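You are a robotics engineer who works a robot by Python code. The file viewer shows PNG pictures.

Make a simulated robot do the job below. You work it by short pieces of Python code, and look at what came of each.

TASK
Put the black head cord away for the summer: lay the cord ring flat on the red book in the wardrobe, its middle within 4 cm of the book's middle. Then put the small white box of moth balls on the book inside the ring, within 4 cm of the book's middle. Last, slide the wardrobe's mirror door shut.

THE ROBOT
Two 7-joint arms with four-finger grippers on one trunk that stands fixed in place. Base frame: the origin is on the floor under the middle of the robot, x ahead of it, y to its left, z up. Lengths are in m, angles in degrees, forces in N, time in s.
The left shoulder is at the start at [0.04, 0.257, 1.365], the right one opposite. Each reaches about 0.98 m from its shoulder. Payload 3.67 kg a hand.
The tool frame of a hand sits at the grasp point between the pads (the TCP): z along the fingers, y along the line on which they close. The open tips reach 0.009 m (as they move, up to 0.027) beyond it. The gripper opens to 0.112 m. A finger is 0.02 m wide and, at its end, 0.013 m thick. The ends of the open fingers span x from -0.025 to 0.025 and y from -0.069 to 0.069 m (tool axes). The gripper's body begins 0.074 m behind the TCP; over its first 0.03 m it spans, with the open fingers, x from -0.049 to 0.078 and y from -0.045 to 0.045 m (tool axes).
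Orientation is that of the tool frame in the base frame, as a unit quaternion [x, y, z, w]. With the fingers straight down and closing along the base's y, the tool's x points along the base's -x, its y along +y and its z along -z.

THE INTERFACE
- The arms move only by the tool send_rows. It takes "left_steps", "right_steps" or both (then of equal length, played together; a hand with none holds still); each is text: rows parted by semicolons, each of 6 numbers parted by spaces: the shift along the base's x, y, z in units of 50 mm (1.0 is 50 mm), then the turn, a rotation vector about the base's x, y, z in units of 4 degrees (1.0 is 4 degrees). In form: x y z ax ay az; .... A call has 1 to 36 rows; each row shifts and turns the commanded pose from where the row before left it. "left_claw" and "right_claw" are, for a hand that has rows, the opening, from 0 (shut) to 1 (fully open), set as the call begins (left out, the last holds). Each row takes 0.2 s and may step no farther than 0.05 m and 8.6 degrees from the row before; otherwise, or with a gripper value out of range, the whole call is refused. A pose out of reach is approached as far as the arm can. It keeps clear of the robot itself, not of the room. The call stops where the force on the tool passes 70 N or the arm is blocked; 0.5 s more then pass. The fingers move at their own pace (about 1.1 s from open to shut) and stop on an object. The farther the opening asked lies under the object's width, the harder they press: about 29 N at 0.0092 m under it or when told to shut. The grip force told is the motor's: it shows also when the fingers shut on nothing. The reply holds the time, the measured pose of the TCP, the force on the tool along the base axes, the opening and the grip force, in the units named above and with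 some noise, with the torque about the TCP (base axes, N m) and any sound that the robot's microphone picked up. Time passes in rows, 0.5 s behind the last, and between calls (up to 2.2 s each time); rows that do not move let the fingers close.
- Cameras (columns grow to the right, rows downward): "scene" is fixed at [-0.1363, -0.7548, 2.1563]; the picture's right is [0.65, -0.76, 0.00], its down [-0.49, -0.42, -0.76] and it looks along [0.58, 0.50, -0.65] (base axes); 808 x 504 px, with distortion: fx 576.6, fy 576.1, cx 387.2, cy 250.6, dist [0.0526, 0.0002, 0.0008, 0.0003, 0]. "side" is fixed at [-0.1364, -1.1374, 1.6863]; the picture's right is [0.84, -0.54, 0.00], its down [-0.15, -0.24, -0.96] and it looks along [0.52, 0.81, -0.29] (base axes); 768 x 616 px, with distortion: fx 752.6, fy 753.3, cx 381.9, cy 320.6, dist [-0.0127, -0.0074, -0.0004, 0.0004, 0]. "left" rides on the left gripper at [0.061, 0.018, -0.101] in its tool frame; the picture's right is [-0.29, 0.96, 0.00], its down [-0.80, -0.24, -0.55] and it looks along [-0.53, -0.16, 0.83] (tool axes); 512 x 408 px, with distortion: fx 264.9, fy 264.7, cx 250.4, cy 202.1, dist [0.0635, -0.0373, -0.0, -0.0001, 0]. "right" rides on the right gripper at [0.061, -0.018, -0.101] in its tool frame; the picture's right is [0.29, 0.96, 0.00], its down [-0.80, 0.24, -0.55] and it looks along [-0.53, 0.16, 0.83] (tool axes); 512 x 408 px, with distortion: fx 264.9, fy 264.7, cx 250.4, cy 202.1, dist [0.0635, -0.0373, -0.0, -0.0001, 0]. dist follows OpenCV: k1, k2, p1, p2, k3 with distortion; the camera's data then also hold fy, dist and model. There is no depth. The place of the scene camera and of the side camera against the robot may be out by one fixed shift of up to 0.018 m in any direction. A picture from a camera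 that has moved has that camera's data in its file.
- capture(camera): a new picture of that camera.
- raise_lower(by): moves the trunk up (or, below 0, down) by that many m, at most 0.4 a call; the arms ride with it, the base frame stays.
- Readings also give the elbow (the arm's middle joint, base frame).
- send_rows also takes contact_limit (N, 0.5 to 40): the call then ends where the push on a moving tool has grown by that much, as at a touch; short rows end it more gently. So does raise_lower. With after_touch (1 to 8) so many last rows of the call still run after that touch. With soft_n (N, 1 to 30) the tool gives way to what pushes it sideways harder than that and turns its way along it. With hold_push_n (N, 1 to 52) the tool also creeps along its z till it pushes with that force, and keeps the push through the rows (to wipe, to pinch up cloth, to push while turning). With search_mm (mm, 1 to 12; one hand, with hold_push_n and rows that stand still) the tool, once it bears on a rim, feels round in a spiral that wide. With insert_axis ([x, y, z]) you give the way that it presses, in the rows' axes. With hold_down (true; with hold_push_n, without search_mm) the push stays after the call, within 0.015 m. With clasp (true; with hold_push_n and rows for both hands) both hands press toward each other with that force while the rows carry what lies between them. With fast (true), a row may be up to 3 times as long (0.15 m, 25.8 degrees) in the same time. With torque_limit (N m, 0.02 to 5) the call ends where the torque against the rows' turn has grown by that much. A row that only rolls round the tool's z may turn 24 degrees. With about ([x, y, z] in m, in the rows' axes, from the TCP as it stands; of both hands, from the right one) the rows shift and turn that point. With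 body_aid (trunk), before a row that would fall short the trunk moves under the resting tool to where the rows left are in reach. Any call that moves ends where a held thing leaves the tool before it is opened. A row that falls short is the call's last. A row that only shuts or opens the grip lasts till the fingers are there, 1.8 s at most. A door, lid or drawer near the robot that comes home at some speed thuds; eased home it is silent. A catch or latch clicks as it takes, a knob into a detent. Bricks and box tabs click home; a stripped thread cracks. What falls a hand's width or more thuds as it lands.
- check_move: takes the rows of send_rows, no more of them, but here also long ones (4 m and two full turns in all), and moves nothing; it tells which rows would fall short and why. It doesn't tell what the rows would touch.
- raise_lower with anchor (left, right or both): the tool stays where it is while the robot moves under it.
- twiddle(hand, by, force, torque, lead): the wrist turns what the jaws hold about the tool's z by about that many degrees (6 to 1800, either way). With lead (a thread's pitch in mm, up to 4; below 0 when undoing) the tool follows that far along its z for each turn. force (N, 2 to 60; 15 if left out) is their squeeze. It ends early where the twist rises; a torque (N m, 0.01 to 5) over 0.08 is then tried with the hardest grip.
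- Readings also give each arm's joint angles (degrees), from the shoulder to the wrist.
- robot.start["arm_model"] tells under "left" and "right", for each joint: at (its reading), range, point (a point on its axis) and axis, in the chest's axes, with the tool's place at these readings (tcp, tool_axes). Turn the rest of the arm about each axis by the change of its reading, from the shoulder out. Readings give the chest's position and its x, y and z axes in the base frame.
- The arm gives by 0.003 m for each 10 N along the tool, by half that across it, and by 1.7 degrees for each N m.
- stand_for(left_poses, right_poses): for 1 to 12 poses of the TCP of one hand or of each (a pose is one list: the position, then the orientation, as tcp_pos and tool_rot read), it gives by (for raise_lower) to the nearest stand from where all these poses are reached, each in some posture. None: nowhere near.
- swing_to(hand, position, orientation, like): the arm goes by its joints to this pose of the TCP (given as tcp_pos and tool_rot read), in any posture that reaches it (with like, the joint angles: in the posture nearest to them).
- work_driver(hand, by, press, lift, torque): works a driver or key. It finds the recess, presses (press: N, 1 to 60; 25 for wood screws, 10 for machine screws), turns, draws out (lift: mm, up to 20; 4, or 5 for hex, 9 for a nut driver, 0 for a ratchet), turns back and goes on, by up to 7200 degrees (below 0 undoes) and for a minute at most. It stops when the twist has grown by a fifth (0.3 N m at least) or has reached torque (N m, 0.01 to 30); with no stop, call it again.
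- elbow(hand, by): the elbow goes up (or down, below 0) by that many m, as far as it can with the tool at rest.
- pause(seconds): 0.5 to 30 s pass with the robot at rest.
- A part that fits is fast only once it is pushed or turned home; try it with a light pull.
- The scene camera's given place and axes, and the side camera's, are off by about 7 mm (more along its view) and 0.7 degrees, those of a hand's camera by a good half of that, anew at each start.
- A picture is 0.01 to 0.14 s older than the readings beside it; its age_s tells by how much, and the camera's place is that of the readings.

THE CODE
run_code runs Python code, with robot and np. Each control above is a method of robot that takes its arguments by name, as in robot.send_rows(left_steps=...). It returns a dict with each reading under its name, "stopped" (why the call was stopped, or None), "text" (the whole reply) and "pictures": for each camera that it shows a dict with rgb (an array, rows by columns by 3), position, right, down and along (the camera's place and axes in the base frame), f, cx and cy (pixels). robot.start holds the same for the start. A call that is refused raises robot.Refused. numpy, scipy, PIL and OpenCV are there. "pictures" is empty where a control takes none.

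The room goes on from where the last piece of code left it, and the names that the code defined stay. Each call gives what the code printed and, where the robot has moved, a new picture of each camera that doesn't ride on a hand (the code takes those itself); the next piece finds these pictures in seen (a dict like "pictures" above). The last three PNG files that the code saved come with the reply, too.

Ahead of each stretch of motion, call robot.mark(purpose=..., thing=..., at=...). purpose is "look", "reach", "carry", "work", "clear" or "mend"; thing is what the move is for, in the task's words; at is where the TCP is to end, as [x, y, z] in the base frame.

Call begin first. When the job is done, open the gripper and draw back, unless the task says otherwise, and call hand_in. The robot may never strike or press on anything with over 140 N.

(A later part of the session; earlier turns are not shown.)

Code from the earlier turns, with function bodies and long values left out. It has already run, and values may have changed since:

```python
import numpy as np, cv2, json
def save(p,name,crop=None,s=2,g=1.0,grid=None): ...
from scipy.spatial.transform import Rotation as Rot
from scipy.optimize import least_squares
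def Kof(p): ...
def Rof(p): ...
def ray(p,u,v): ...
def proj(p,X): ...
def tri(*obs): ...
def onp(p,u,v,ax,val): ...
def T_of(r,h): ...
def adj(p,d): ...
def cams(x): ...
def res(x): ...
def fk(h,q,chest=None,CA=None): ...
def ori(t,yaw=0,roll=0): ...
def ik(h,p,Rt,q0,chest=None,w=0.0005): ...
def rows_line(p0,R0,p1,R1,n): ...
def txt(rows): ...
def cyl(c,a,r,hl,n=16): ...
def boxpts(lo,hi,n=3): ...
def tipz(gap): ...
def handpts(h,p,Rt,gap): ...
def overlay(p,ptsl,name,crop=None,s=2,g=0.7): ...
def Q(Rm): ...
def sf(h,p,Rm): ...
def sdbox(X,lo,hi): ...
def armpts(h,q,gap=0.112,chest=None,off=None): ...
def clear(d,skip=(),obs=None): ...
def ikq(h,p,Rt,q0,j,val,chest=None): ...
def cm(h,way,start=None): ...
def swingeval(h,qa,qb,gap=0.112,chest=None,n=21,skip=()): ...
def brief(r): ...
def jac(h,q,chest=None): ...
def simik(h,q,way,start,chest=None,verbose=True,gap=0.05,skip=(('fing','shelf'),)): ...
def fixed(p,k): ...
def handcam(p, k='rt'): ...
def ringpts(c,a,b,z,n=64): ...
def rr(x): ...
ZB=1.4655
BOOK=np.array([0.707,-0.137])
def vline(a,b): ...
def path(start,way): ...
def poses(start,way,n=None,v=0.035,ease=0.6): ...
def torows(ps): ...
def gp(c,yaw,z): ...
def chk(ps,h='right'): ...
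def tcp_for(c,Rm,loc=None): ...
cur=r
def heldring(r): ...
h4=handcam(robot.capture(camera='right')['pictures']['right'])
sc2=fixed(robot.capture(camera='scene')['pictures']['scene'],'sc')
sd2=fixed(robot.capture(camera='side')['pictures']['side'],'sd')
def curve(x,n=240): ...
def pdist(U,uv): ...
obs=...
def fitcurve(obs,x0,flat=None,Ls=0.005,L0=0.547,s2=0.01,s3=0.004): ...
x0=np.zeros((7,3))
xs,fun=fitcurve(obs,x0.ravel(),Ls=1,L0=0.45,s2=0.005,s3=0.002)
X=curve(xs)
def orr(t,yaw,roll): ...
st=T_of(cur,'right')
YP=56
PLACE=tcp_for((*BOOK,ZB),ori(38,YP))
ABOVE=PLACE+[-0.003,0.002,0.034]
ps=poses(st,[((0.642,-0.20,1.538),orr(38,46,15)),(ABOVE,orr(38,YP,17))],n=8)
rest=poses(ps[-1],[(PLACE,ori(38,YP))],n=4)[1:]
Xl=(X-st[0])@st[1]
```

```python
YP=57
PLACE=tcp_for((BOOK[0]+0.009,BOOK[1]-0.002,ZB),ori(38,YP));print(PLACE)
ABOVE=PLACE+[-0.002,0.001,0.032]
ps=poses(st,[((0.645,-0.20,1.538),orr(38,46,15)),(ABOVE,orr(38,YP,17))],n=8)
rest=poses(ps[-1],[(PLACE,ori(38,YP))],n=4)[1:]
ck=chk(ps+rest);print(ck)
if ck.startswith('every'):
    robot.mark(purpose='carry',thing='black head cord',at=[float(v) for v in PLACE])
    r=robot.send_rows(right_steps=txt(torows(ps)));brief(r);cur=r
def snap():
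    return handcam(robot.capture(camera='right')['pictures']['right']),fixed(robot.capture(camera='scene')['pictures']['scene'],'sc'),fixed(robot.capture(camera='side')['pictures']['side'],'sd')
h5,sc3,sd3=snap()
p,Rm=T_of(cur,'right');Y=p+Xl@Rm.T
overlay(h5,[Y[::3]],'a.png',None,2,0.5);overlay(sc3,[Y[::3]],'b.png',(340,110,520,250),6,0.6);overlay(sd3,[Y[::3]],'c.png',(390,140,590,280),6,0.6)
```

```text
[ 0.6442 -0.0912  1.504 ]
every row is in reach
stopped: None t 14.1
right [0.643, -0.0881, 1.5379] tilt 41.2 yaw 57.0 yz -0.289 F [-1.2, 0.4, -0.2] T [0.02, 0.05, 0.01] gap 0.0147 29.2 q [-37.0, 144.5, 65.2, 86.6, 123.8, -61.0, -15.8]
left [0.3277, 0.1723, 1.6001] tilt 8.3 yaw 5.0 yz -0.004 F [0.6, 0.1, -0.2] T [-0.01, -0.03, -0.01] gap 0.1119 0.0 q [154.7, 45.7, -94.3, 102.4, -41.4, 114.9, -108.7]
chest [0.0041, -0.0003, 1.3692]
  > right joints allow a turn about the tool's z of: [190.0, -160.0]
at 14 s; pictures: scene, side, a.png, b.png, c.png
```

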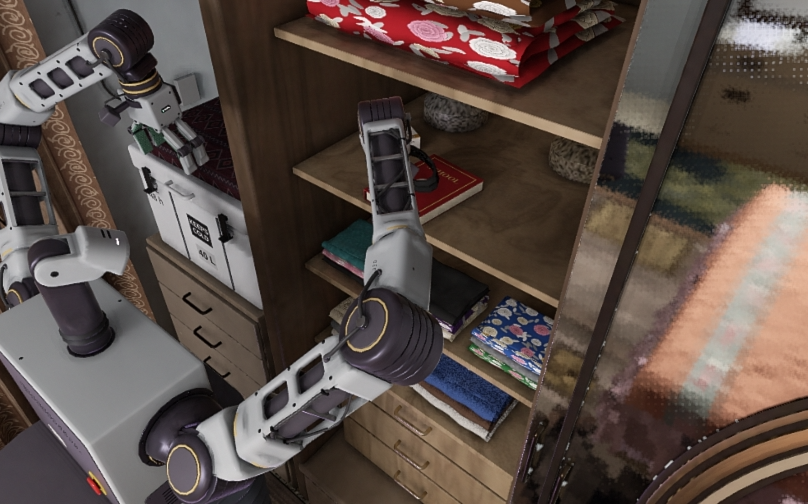

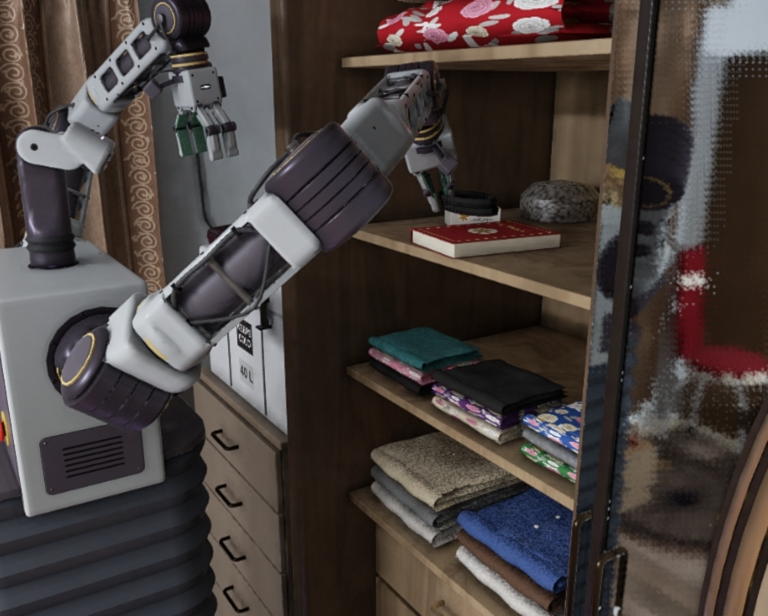

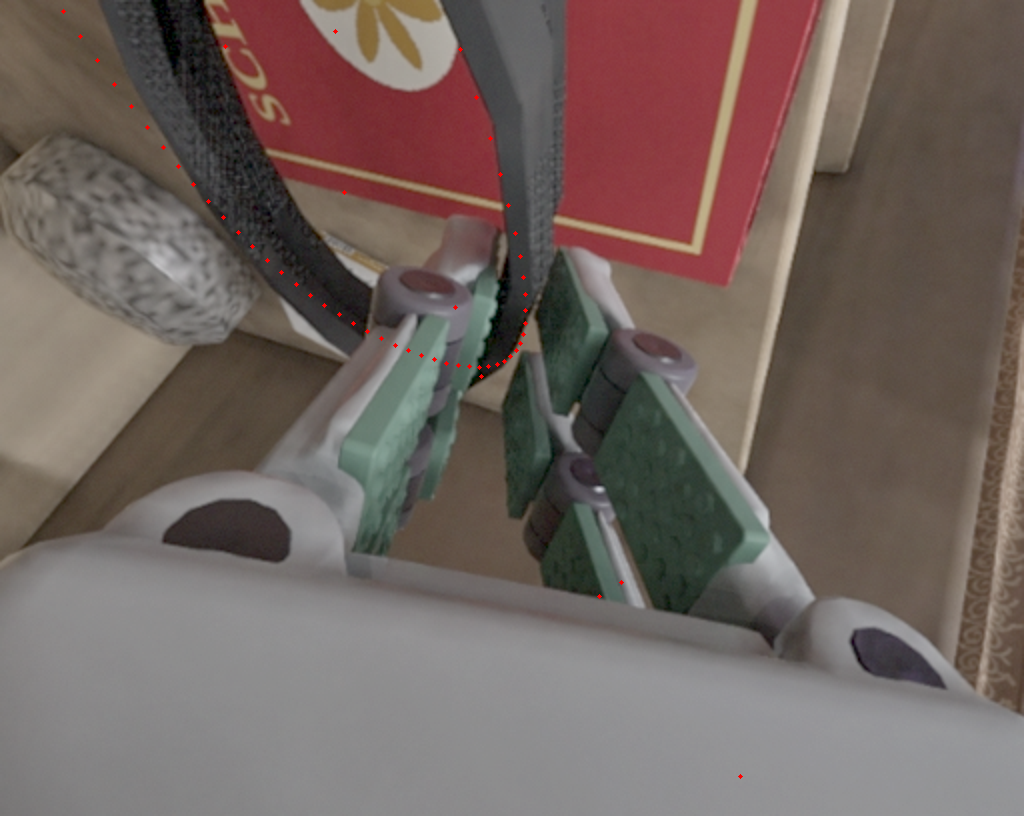

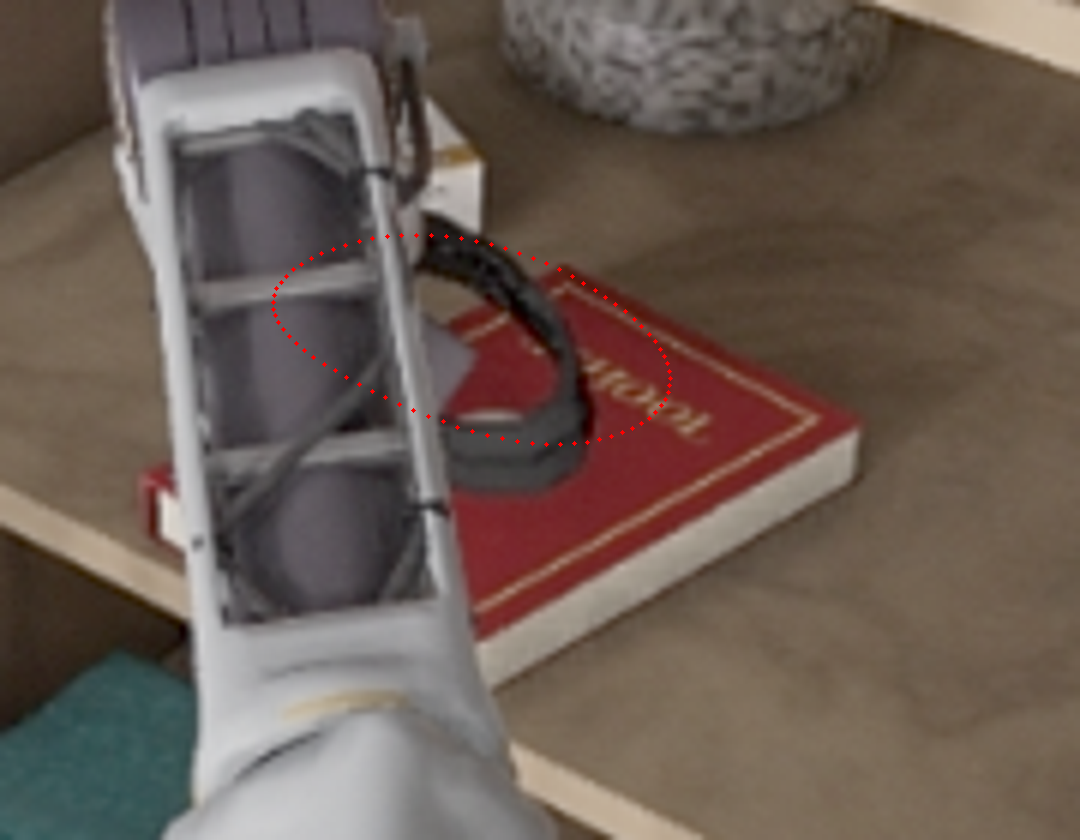

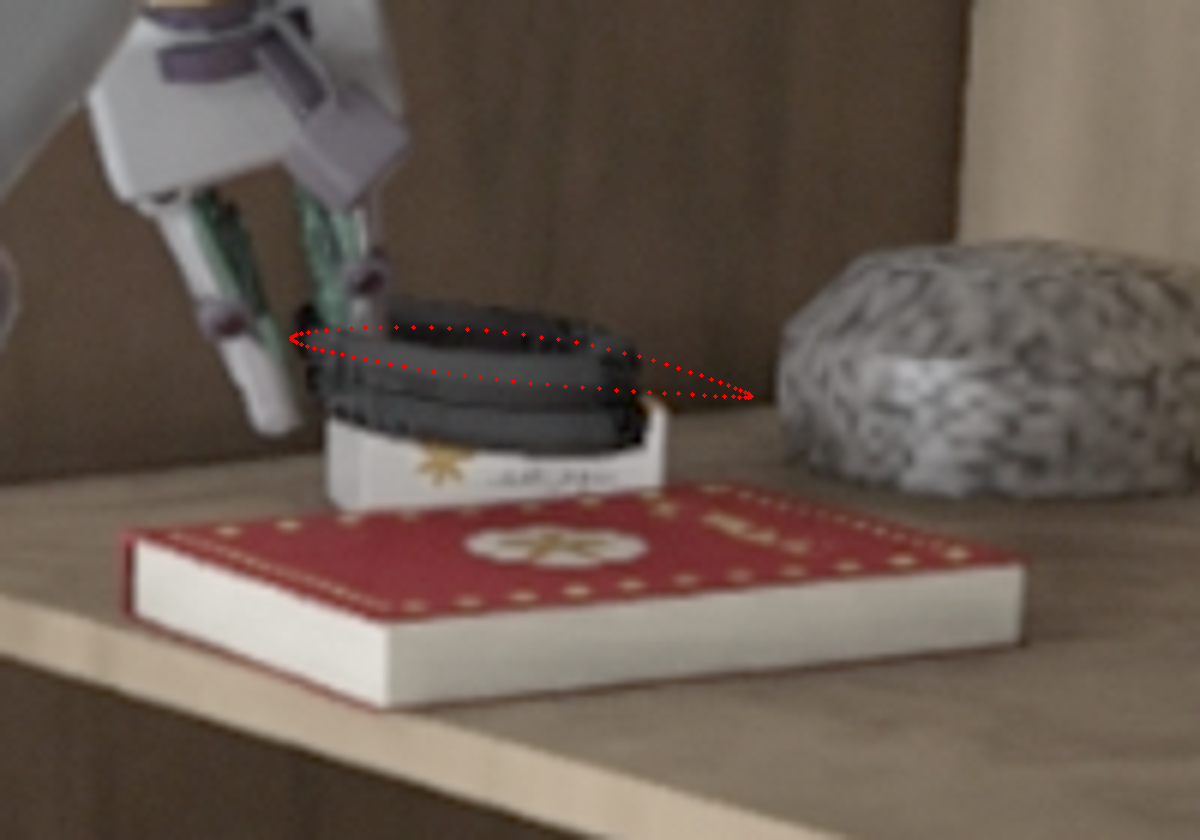

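```python
st=T_of(cur,'right')
tgt=PLACE+[0,0,0.0015]
ps=poses(st,[(tgt,ori(38,YP))],n=4,ease=0.3)
robot.mark(purpose='carry',thing='black head cord',at=[float(v) for v in tgt])
r=robot.send_rows(right_steps=txt(torows(ps)),right_claw=0.135,contact_limit=6);brief(r);cur=r
h5,sc3,sd3=snap()
Y=[ringpts(BOOK,.087,.087,ZB+0.0215),ringpts(BOOK,.087,.087,ZB+0.007)]
overlay(h5,Y,'a.png',None,2,0.5);overlay(sc3,Y,'b.png',(340,110,520,250),6,0.6);overlay(sd3,Y,'c.png',(390,140,590,280),6,0.6)
```

```text
stopped: stopped in row 3 (right hand): the force on the tool changed by as much as was asked; the commanded pose now lies on the row's line, as far along as the tool got t 15.6
right [0.6437, -0.0884, 1.5218] tilt 38.5 yaw 57.2 yz -0.150 F [-0.9, 0.9, 0.6] T [-0.02, 0.01, 0.0] gap 0.0165 3.4 q [-40.3, 144.3, 66.4, 83.8, 129.4, -63.8, -16.5]
left [0.3274, 0.1728, 1.5997] tilt 8.4 yaw 5.2 yz -0.003 F [-0.6, -0.6, -0.2] T [0.02, 0.0, 0.04] gap 0.1119 0.0 q [154.7, 45.7, -94.3, 102.4, -41.4, 114.9, -108.7]
chest [0.0056, -0.0003, 1.3682]
  > right joints allow a turn about the tool's z of: [190.0, -160.0]
  > stopped in row 3 (right hand): the force on the tool changed by as much as was asked; the commanded pose now lies on the row's line, as far along as the tool got
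at 16 s; pictures: scene, side, a.png, b.png, c.png
```

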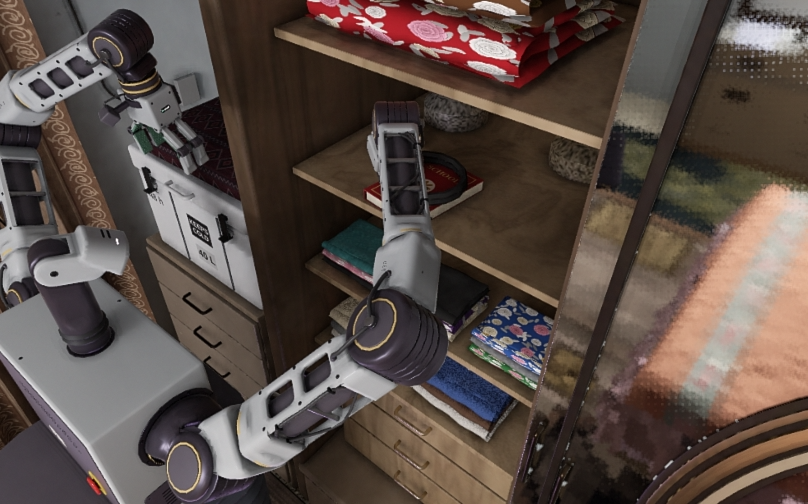

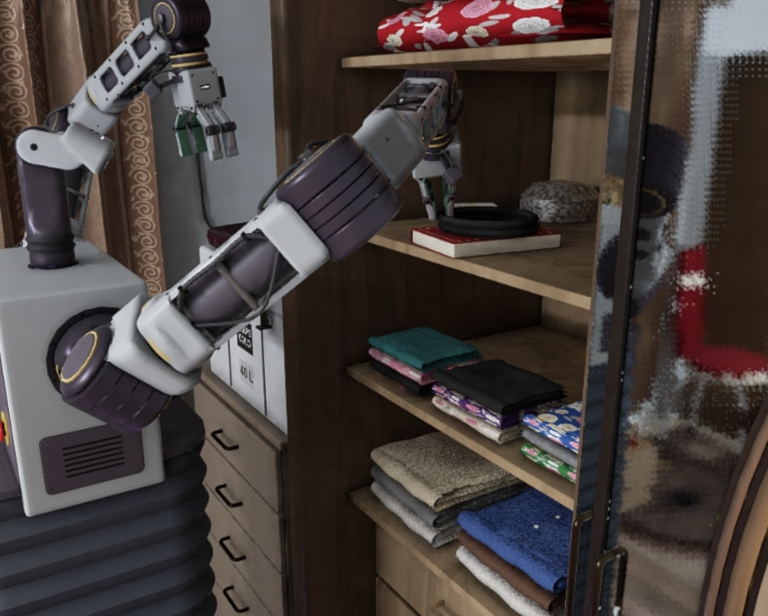

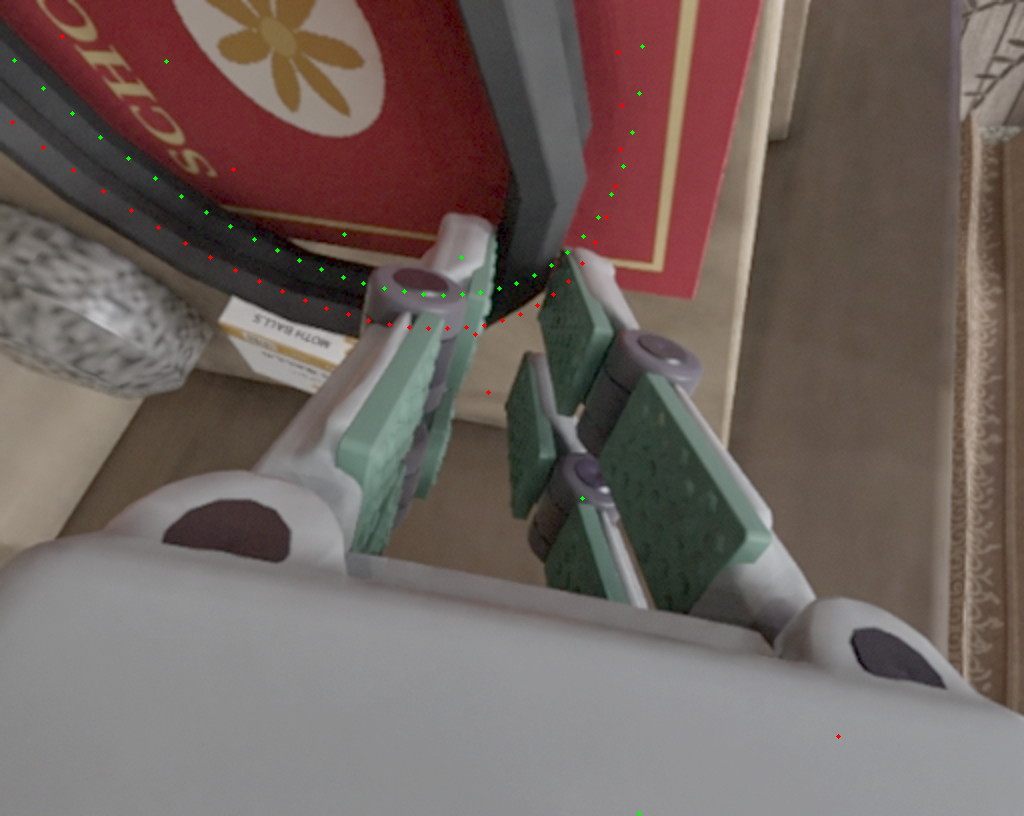

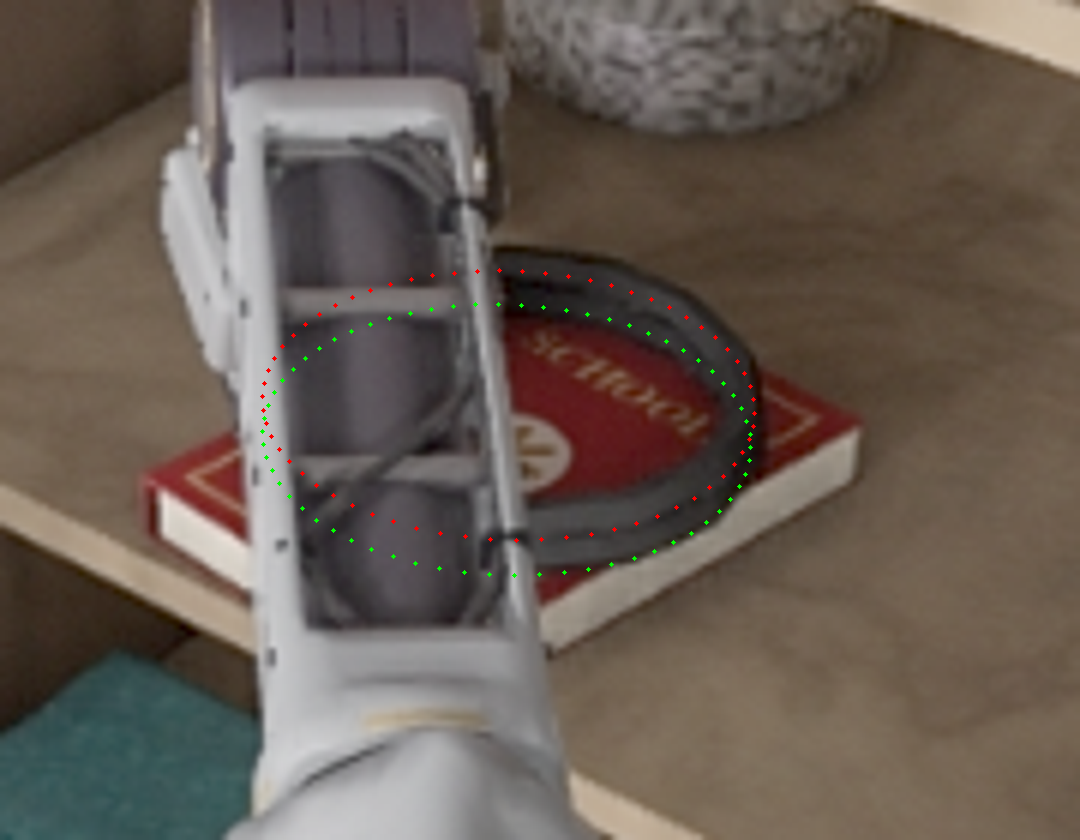

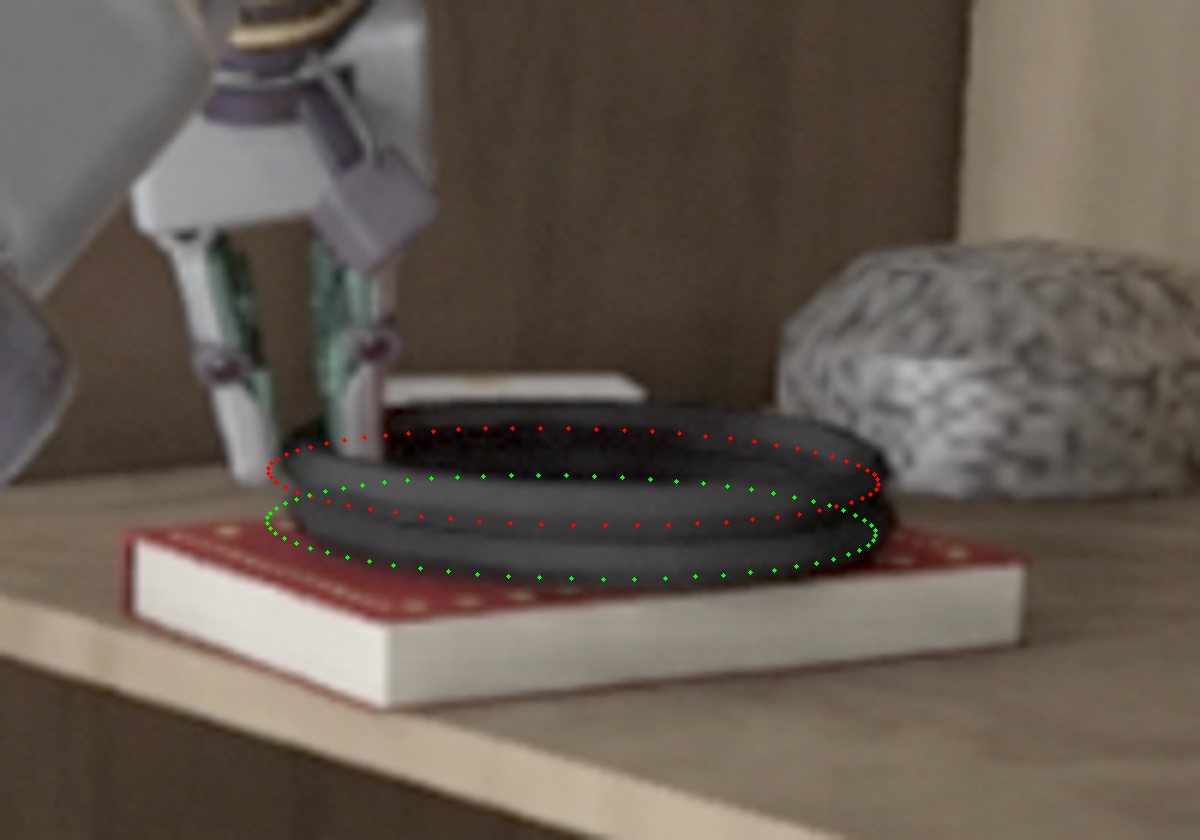

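```python
st=T_of(cur,'right')
tgt=st[0]+[-0.001,-0.001,-0.004]
robot.mark(purpose='clear',thing='black head cord',at=[float(v) for v in tgt])
r=robot.send_rows(right_steps='-0.02 -0.02 -0.08 0 0 0; 0 0 0 0 0 0',right_claw=0.5);brief(r);cur=r
h5,sc3,sd3=snap()
overlay(h5,Y,'a.png',None,2,0.5);overlay(sc3,Y,'b.png',(340,110,520,250),6,0.6);overlay(sd3,Y,'c.png',(390,140,590,280),6,0.6)
```

```text
stopped: None t 16.3
right [0.6428, -0.0915, 1.5185] tilt 39.2 yaw 57.0 yz -0.152 F [0.6, -0.1, -0.4] T [0.02, -0.05, 0.0] gap 0.0559 0.0 q [-40.2, 143.5, 66.2, 84.9, 129.1, -62.9, -16.3]
left [0.3282, 0.1723, 1.5993] tilt 8.4 yaw 5.1 yz -0.000 F [0.6, 0.0, -0.1] T [0.04, 0.03, 0.02] gap 0.1119 0.1 q [154.7, 45.7, -94.3, 102.4, -41.4, 114.9, -108.7]
chest [0.0056, -0.0008, 1.3683]
  > right joints allow a turn about the tool's z of: [190.0, -160.0]
at 16 s; pictures: scene, side, a.png, b.png, c.png
```

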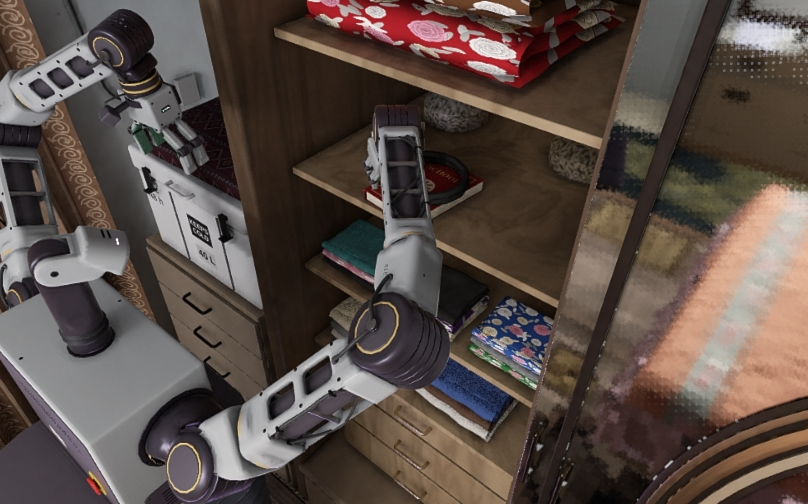

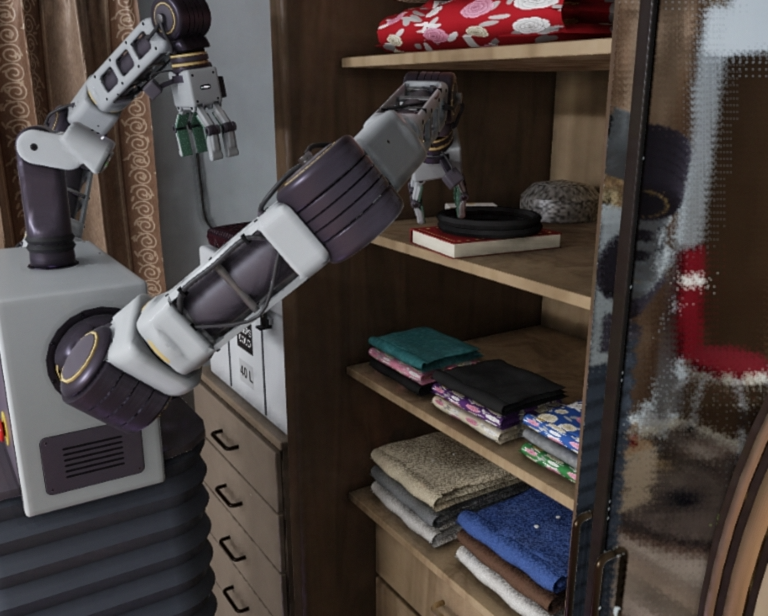

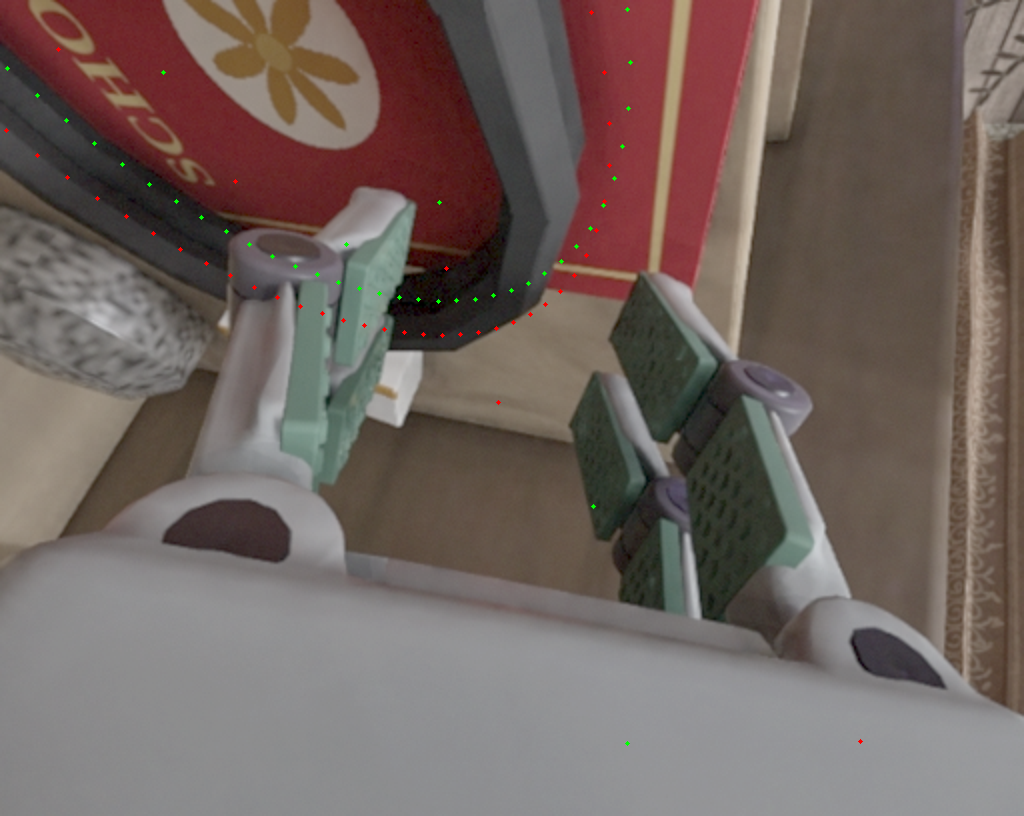

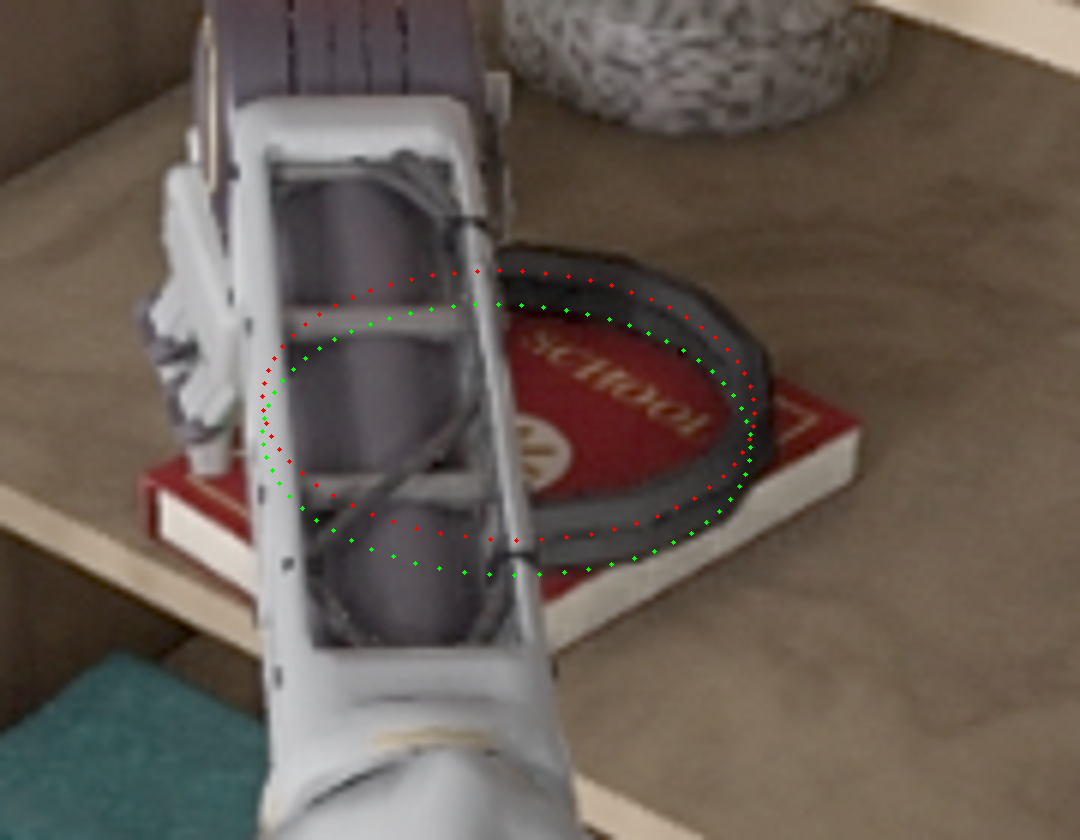

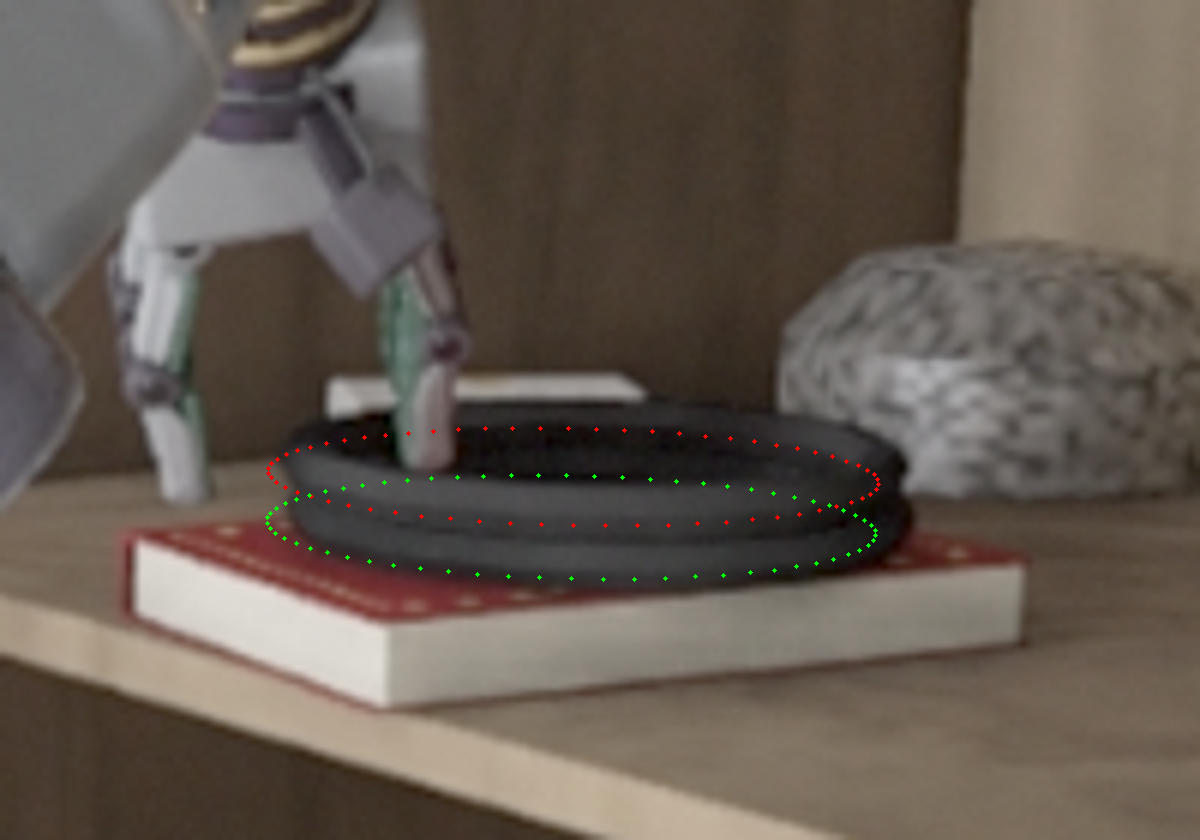

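```python
import time
st=T_of(cur,'right')
BOX=np.array([0.818,0.035]);bu=np.array([np.cos(np.radians(-28)),np.sin(np.radians(-28)),0])
BG=np.r_[BOX,1.480]-0.012*bu;RB=ori(50,-17)
BPRE=BG+[-0.055,0.016,0.048];RPRE=ori(53,-15)
SING=np.array([0.04,-0.6085,1.365])
def route(via,Rv,n=34):
    return poses(st,[(st[0]+[-0.018,-0.012,0.027],orr(43,56,9)),(via,Rv),((0.60,0.0,1.545),ori(60,5)),(BPRE,RPRE)],n=n,ease=0.25)
cands=[]
for t,yaw,z in[(55,35,1.53),(65,35,1.53),(65,45,1.53),(75,40,1.53),(65,35,1.50)]:
  for d in(0.43,0.40):
    Rv=ori(t,yaw);wz=z-0.2215*Rv[2,2];hr=np.sqrt(d*d-(wz-SING[2])**2)
    w=np.r_[SING[:2]+hr*np.array([np.cos(0.72),np.sin(0.72)]),wz];via=w+0.2215*Rv[:,2]
    ps=route(via,Rv);ln=sum(np.linalg.norm(b[0]-a[0]) for a,b in zip(ps[:-1],ps[1:]))
    print(t,yaw,z,d,via,round(ln,2),chk(ps)[:110])
```

```text
55 35 1.53 0.43 [ 0.4259 -0.2963  1.53  ] 0.82 right hand would fall short: row 26, 27, 28, 29, 30, 31, 32, 33, 34 (row 26: joint 2 at its end (1 is at the s
55 35 1.53 0.4 [ 0.3941 -0.3242  1.53  ] 0.91 right hand would fall short: row 26, 27, 28, 29, 30, 31, 32, 33, 34 (row 26: joint 2 at its end (1 is at the s
65 35 1.53 0.43 [ 0.4627 -0.2668  1.53  ] 0.73 right hand would fall short: row 25, 26, 27, 28, 29, 30, 31, 32, 33, 34 (row 25: joint 2 at its end (1 is at t
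65 35 1.53 0.4 [ 0.4339 -0.2921  1.53  ] 0.81 right hand would fall short: row 26, 27, 28, 29, 30, 31, 32, 33, 34 (row 26: joint 2 at its end (1 is at the s
65 45 1.53 0.43 [ 0.4402 -0.24    1.53  ] 0.72 right hand would fall short: row 25, 26, 27, 28, 29, 30, 31, 32, 33, 34 (row 25: joint 2 at its end (1 is at t
65 45 1.53 0.4 [ 0.4114 -0.2653  1.53  ] 0.79 right hand would fall short: row 26, 27, 28, 29, 30, 31, 32, 33, 34 (row 26: joint 2 at its end (1 is at the s
75 40 1.53 0.43 [ 0.4806 -0.2283  1.53  ] 0.65 right hand would fall short: row 24, 25, 26, 27, 28, 29, 30, 31, 32, 33, 34 (row 24: joint 2 at its end (1 is 
75 40 1.53 0.4 [ 0.4539 -0.2517  1.53  ] 0.72 right hand would fall short: row 25, 26, 27, 28, 29, 30, 31, 32, 33, 34 (row 25: joint 2 at its end (1 is at t
65 35 1.5 0.43 [ 0.4782 -0.2532  1.5   ] 0.7 right hand would fall short: row 24, 25, 26, 27, 28, 29, 30, 31, 32, 33, 34 (row 24: joint 2 at its end (1 is 
65 35 1.5 0.4 [ 0.4512 -0.2769  1.5   ] 0.77 right hand would fall short: row 25, 26, 27, 28, 29, 30, 31, 32, 33, 34 (row 25: joint 2 at its end (1 is at t
at 16 s; pictures: scene, side
```

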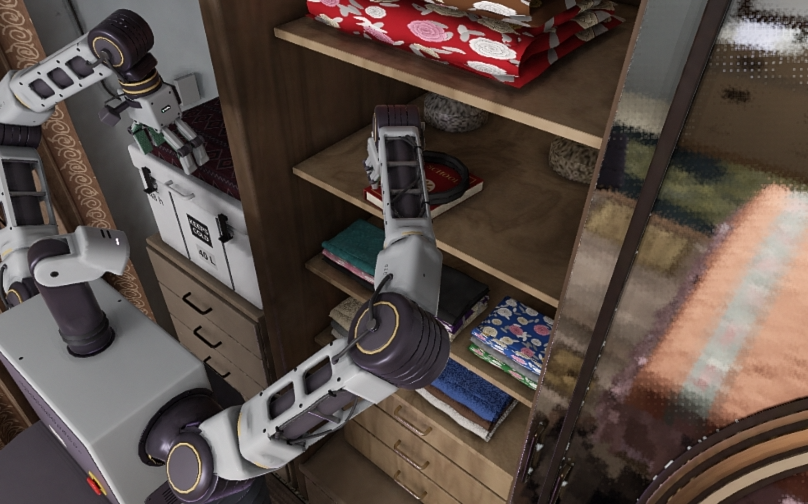

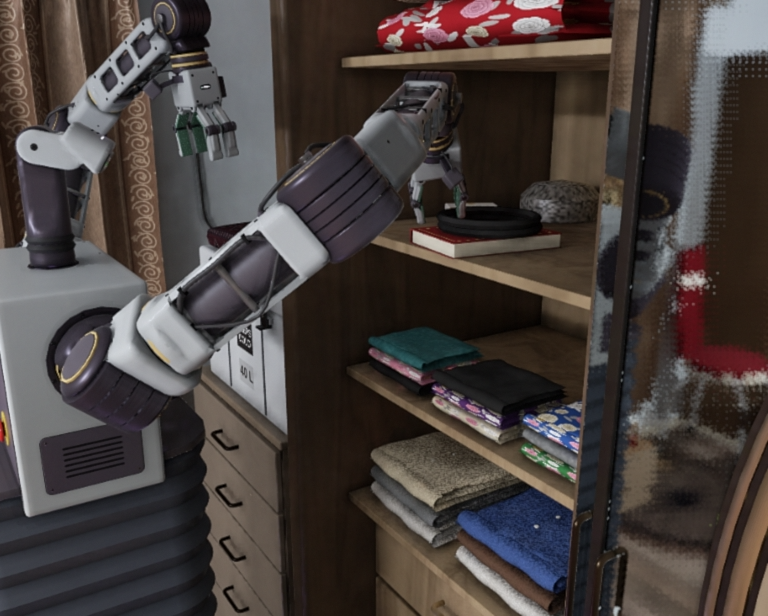

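```python
def viapose(t,yaw,z,d,az=0.72):
    Rv=ori(t,yaw);wz=z-0.2215*Rv[2,2];hr=np.sqrt(d*d-(wz-SING[2])**2)
    w=np.r_[SING[:2]+hr*np.array([np.cos(az),np.sin(az)]),wz];return w+0.2215*Rv[:,2],Rv
for t,yaw,z,d,az in[(65,35,1.53,0.37,.72),(65,35,1.53,0.33,.72),(65,35,1.45,0.39,.72),(65,35,1.45,0.35,.72),(65,35,1.53,0.38,.4),(65,35,1.53,0.34,.4),(50,20,1.54,0.42,.5),(65,45,1.53,0.38,1.0),(65,45,1.53,0.34,1.0),(80,40,1.50,0.36,.72)]:
    via,Rv=viapose(t,yaw,z,d,az)
    ps=route(via,Rv,36);ln=sum(np.linalg.norm(b[0]-a[0]) for a,b in zip(ps[:-1],ps[1:]))
    print(t,yaw,z,d,az,via,round(ln,2),chk(ps)[:130])
```

```text
65 35 1.53 0.37 0.72 [ 0.4034 -0.3189  1.53  ] 0.88 right hand would fall short: row 28, 29, 30, 31, 32, 33, 34, 35, 36 (row 28: joint 2 at its end (1 is at the shoulder); short by 0
65 35 1.53 0.33 0.72 [ 0.3586 -0.3582  1.53  ] 1.0 right hand would fall short: row 29, 30, 31, 32, 33, 34, 35, 36 (row 29: joint 2 at its end (1 is at the shoulder); short by 0.026
65 35 1.45 0.39 0.72 [ 0.4651 -0.2647  1.45  ] 0.76 right hand would fall short: row 27, 28, 29, 30, 31, 32, 33, 34, 35, 36 (row 27: joint 2 at its end (1 is at the shoulder); short 
65 35 1.45 0.35 0.72 [ 0.4307 -0.2949  1.45  ] 0.85 right hand would fall short: row 27, 28, 29, 30, 31, 32, 33, 34, 35, 36 (row 27: joint 2 at its end (1 is at the shoulder); short 
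65 35 1.53 0.38 0.4 [ 0.4609 -0.3849  1.53  ] 0.94 right hand would fall short: row 28, 29, 30, 31, 32, 33, 34, 35, 36 (row 28: joint 2 at its end (1 is at the shoulder); short by 0
65 35 1.53 0.34 0.4 [ 0.4077 -0.4074  1.53  ] 1.03 right hand would fall short: row 29, 30, 31, 32, 33, 34, 35, 36 (row 29: joint 2 at its end (1 is at the shoulder); short by 0.022
50 20 1.54 0.42 0.5 [ 0.4409 -0.4186  1.54  ] 1.02 right hand would fall short: row 28, 29, 30, 31, 32, 33, 34, 35, 36 (row 28: joint 2 at its end (1 is at the shoulder); short by 0
65 45 1.53 0.38 1.0 [ 0.3324 -0.2323  1.53  ] 0.87 right hand would fall short: row 28, 29, 30, 31, 32, 33, 34, 35, 36 (row 28: joint 2 at its end (1 is at the shoulder); short by 0
65 45 1.53 0.34 1.0 [ 0.3012 -0.2808  1.53  ] 0.98 right hand would fall short: row 29, 30, 31, 32, 33, 34, 35, 36 (row 29: joint 2 at its end (1 is at the shoulder); short by 0.03 
80 40 1.5 0.36 0.72 [ 0.4443 -0.2603  1.5   ] 0.75 right hand would fall short: row 27, 28, 29, 30, 31, 32, 33, 34, 35, 36 (row 27: joint 2 at its end (1 is at the shoulder); short
at 16 s; pictures: scene, side
```

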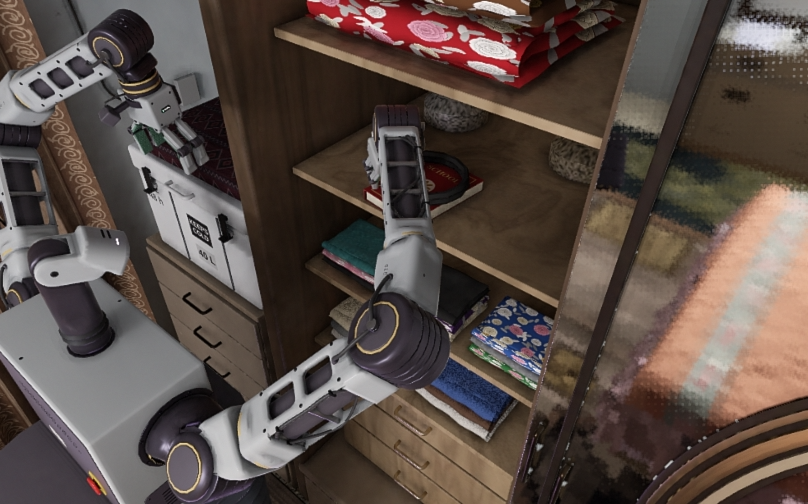

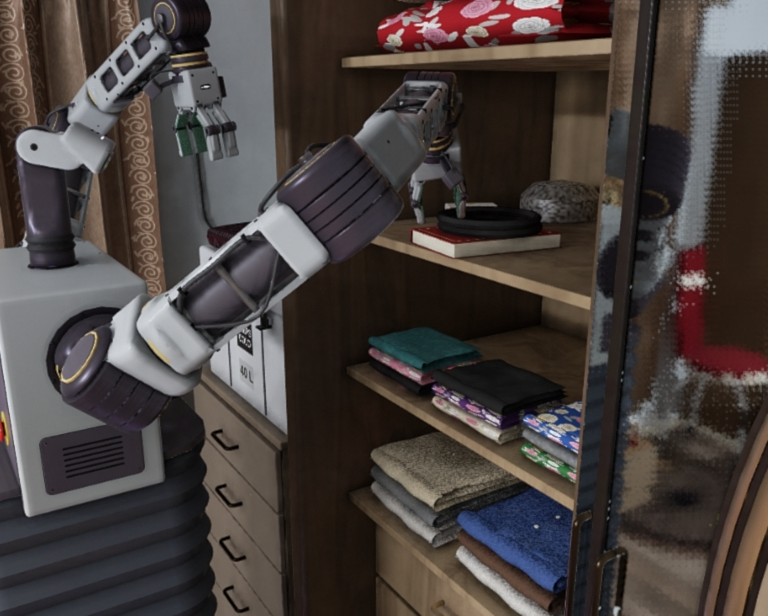

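```python
def singgap(q,chest=None):
    p,Rt,pts,axs=fk('right',q,chest);w=pts[5]-pts[1];w/=np.linalg.norm(w)
    return np.degrees(np.arccos(w@axs[0]))-np.degrees(np.arccos(w@axs[2]))
print('earlier pose',singgap([46.8,125.2,-12.7,116.9,134.5,-60.5,-4.1]))
for t,yaw,z,az in[(65,35,1.53,.72),(70,40,1.53,.76),(70,30,1.53,.72)]:
  for d in(0.43,0.42):
    via,Rv=viapose(t,yaw,z,d,az)
    q,e=ik('right',via,Rv,np.array([20,120,10,120,120,-50,0.]));print(t,yaw,d,via,np.round(q),round(singgap(q),2))
    q,e=ikq('right',via,Rv,[45,65,0,120,80,-80,0.],1,65);print('    normal',np.round(q),round(e,4),clear(armpts('right',q,0.095))[0])
print(np.array(cur['right_tcp_pos'])-fk('right',cur['right_joint angles'],cur['chest position'],cur['chest axes'])[0])
```

```text
earlier pose -2.096654125701818
65 35 0.43 [ 0.4627 -0.2668  1.53  ] [ 41. 111.  -3. 129. 126. -43.   3.] 0.26
    normal [ 50.  65.   4. 129.  92. -82.  17.] 0.0 (0.113, 'fing', 'shelf')
65 35 0.42 [ 0.4532 -0.2751  1.53  ] [ 46. 113.  -8. 129. 130. -43.  -1.] -1.61
    normal [ 47.  65.   8. 129.  93. -83.  17.] 0.0 (0.121, 'fing', 'shelf')
70 40 0.43 [ 0.4577 -0.2293  1.53  ] [ 39. 107.  -1. 132. 125. -38.   3.] 0.45
    normal [ 48.  65.   3. 132.  93. -74.  17.] 0.0 (0.113, 'fing', 'shelf')
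70 40 0.42 [ 0.4489 -0.2376  1.53  ] [ 45. 109.  -7. 132. 129. -38.  -1.] -1.49
    normal [ 45.  65.   7. 132.  94. -75.  16.] 0.0 (0.12, 'fing', 'shelf')
70 30 0.43 [ 0.4881 -0.2695  1.53  ] [ 37. 115.  -3. 130. 120. -33.  10.] 0.34
    normal [ 47.  65.   3. 130.  84. -76.  20.] 0.0 (0.094, 'fing', 'shelf')
70 30 0.42 [ 0.479  -0.2775  1.53  ] [ 42. 116.  -8. 131. 123. -33.   7.] -1.56
    normal [ 44.  65.   8. 131.  85. -77.  20.] 0.0 (0.102, 'fing', 'shelf')
[ 0.005  -0.0019  0.0025]
at 16 s; pictures: none, as the robot has not moved
```

```python
via,Rv=viapose(67,35,1.53,0.429,0.73);print(via)
ps=poses(st,[(st[0]+[-0.014,-0.010,0.028],orr(43,56,9)),((0.575,-0.15,1.55),orr(53,48,5)),(via,Rv)],n=10,ease=0.6)
RC=np.array([0.716,-0.134])
ringX=np.vstack([ringpts(RC,.085,.085,ZB+0.024,120),ringpts(RC,.085,.085,ZB+0.009,120)])
def ringclear(p,Rm,gap):
    d=handpts('right',p,Rm,gap);return {k:round(float(np.linalg.norm(v[:,None]-ringX[None],axis=2).min()-0.008),3) for k,v in d.items()}
for p,Rm in ps[:6]: print(p,ringclear(p,Rm,0.095))
simik('right',cur['right_joint angles'],[(p,Rm,1) for p,Rm in ps[1:]],st,gap=0.095)
ck=chk(ps);print(ck)
```

```text
[ 0.466  -0.2598  1.53  ]
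[ 0.6428 -0.0915  1.5185] {'fing': 0.035, 'body': 0.063, 'cam': 0.067}
[ 0.6373 -0.0952  1.535 ] {'fing': 0.039, 'body': 0.078, 'cam': 0.082}
[ 0.6264 -0.1034  1.5469] {'fing': 0.042, 'body': 0.089, 'cam': 0.096}
[ 0.6068 -0.1203  1.549 ] {'fing': 0.03, 'body': 0.099, 'cam': 0.113}
[ 0.5814 -0.1439  1.55  ] {'fing': 0.033, 'body': 0.121, 'cam': 0.139}
[ 0.557  -0.1672  1.5495] {'fing': 0.056, 'body': 0.148, 'cam': 0.168}
   [ 0.6373 -0.0952  1.535 ] [-39. 142.  67.  86. 129. -62. -16.] err 0.000 elbow [ 0.2366 -0.4476  1.5861] (0.019, 'wrist', 'upper')
   [ 0.6264 -0.1034  1.5469] [-38. 139.  67.  89. 129. -61. -15.] err 0.000 elbow [ 0.2245 -0.4636  1.582 ] (0.03, 'wrist', 'upper')
   [ 0.6068 -0.1203  1.549 ] [-35. 133.  67.  95. 128. -57. -11.] err 0.000 elbow [ 0.2023 -0.4917  1.5708] (0.058, 'wrist', 'upper')
   [ 0.5814 -0.1439  1.55  ] [-32. 126.  65. 103. 125. -54.  -5.] err 0.000 elbow [ 0.1725 -0.5227  1.5535] (0.089, 'body', 'upper')
   [ 0.557  -0.1672  1.5495] [-28. 119.  63. 110. 122. -52.   1.] err 0.000 elbow [ 0.1448 -0.5488  1.5308] (0.115, 'body', 'upper')
   [ 0.533  -0.1905  1.547 ] [-25. 112.  62. 116. 118. -52.   6.] err 0.000 elbow [ 0.1193 -0.5711  1.5016] (0.141, 'body', 'upper')
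   [ 0.5107 -0.2129  1.5431] [-22. 105.  61. 121. 114. -52.  10.] err 0.000 elbow [ 0.0976 -0.5882  1.4678] (0.163, 'body', 'shelf')
   [ 0.4913 -0.2328  1.5382] [-20.  98.  61. 125. 110. -54.  13.] err 0.000 elbow [ 0.0809 -0.5993  1.4335] (0.176, 'body', 'shelf')
   [ 0.476  -0.249   1.5335] [-18.  93.  62. 129. 108. -56.  14.] err 0.000 elbow [ 0.0689 -0.6051  1.404 ] (0.187, 'body', 'shelf')
   [ 0.466  -0.2598  1.53  ] [-18.  89.  62. 131. 106. -58.  15.] err 0.000 elbow [ 0.0616 -0.6073  1.3837] (0.195, 'body', 'shelf')
every row is in reach
at 16 s; pictures: scene, side
```

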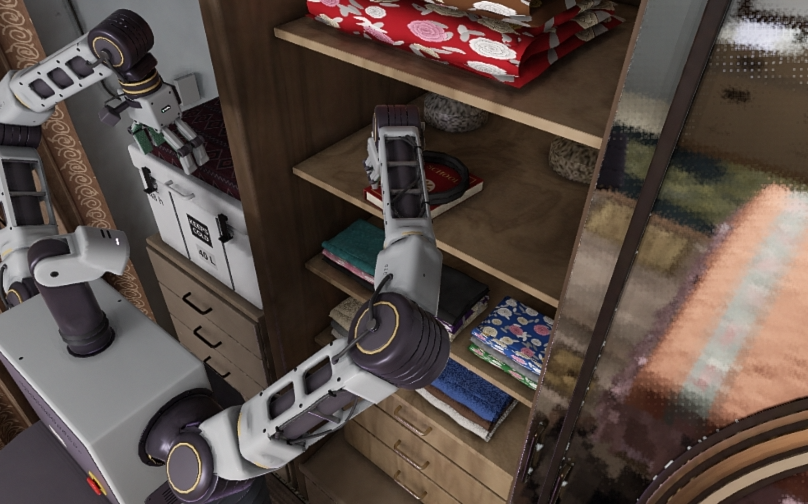

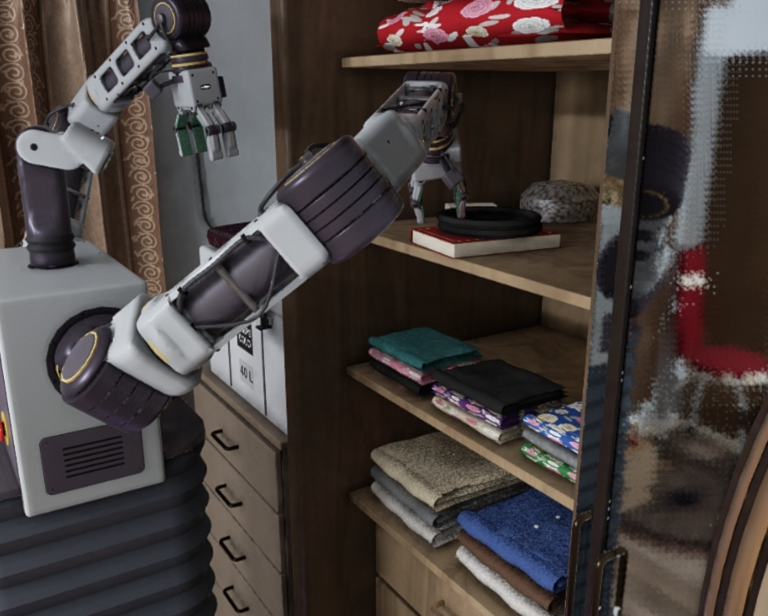

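```python
robot.mark(purpose='clear',thing='black head cord',at=[float(v) for v in via])
r=robot.send_rows(right_steps=txt(torows(ps)),right_claw=0.86);brief(r);cur=r
print('singgap',singgap(cur['right_joint angles']))
h6,sc4,sd4=snap()
st=T_of(cur,'right')
psB=poses(st,[((0.62,-0.02,1.548),ori(60,5)),(BPRE,RPRE)],n=16,ease=0.5)
print(chk(psB))
Y=[ringpts(RC,.085,.085,ZB+0.024),ringpts(RC,.085,.085,ZB+0.009)]
overlay(h6,Y,'a.png',None,2.4,0.5);overlay(sc4,Y,'b.png',(340,110,520,250),6,0.6);overlay(sd4,Y,'c.png',(390,140,590,280),6,0.6)
```

```text
stopped: None t 18.9
right [0.4647, -0.2608, 1.5282] tilt 66.7 yaw 35.2 yz 0.002 F [-0.1, 0.0, 0.5] T [-0.03, 0.02, 0.01] gap 0.096 0.1 q [-15.6, 89.3, 60.0, 130.7, 106.0, -57.5, 14.6]
left [0.329, 0.1725, 1.5994] tilt 8.3 yaw 5.2 yz -0.004 F [-0.2, -0.6, 0.4] T [-0.02, 0.02, -0.02] gap 0.1119 0.1 q [154.5, 45.7, -94.4, 102.3, -41.6, 114.9, -108.8]
chest [0.0044, -0.001, 1.3684]
  > right joints allow a turn about the tool's z of: [150.0, -180.0]
singgap -0.6026479147697472
every row is in reach
at 19 s; pictures: scene, side, a.png, b.png, c.png
```

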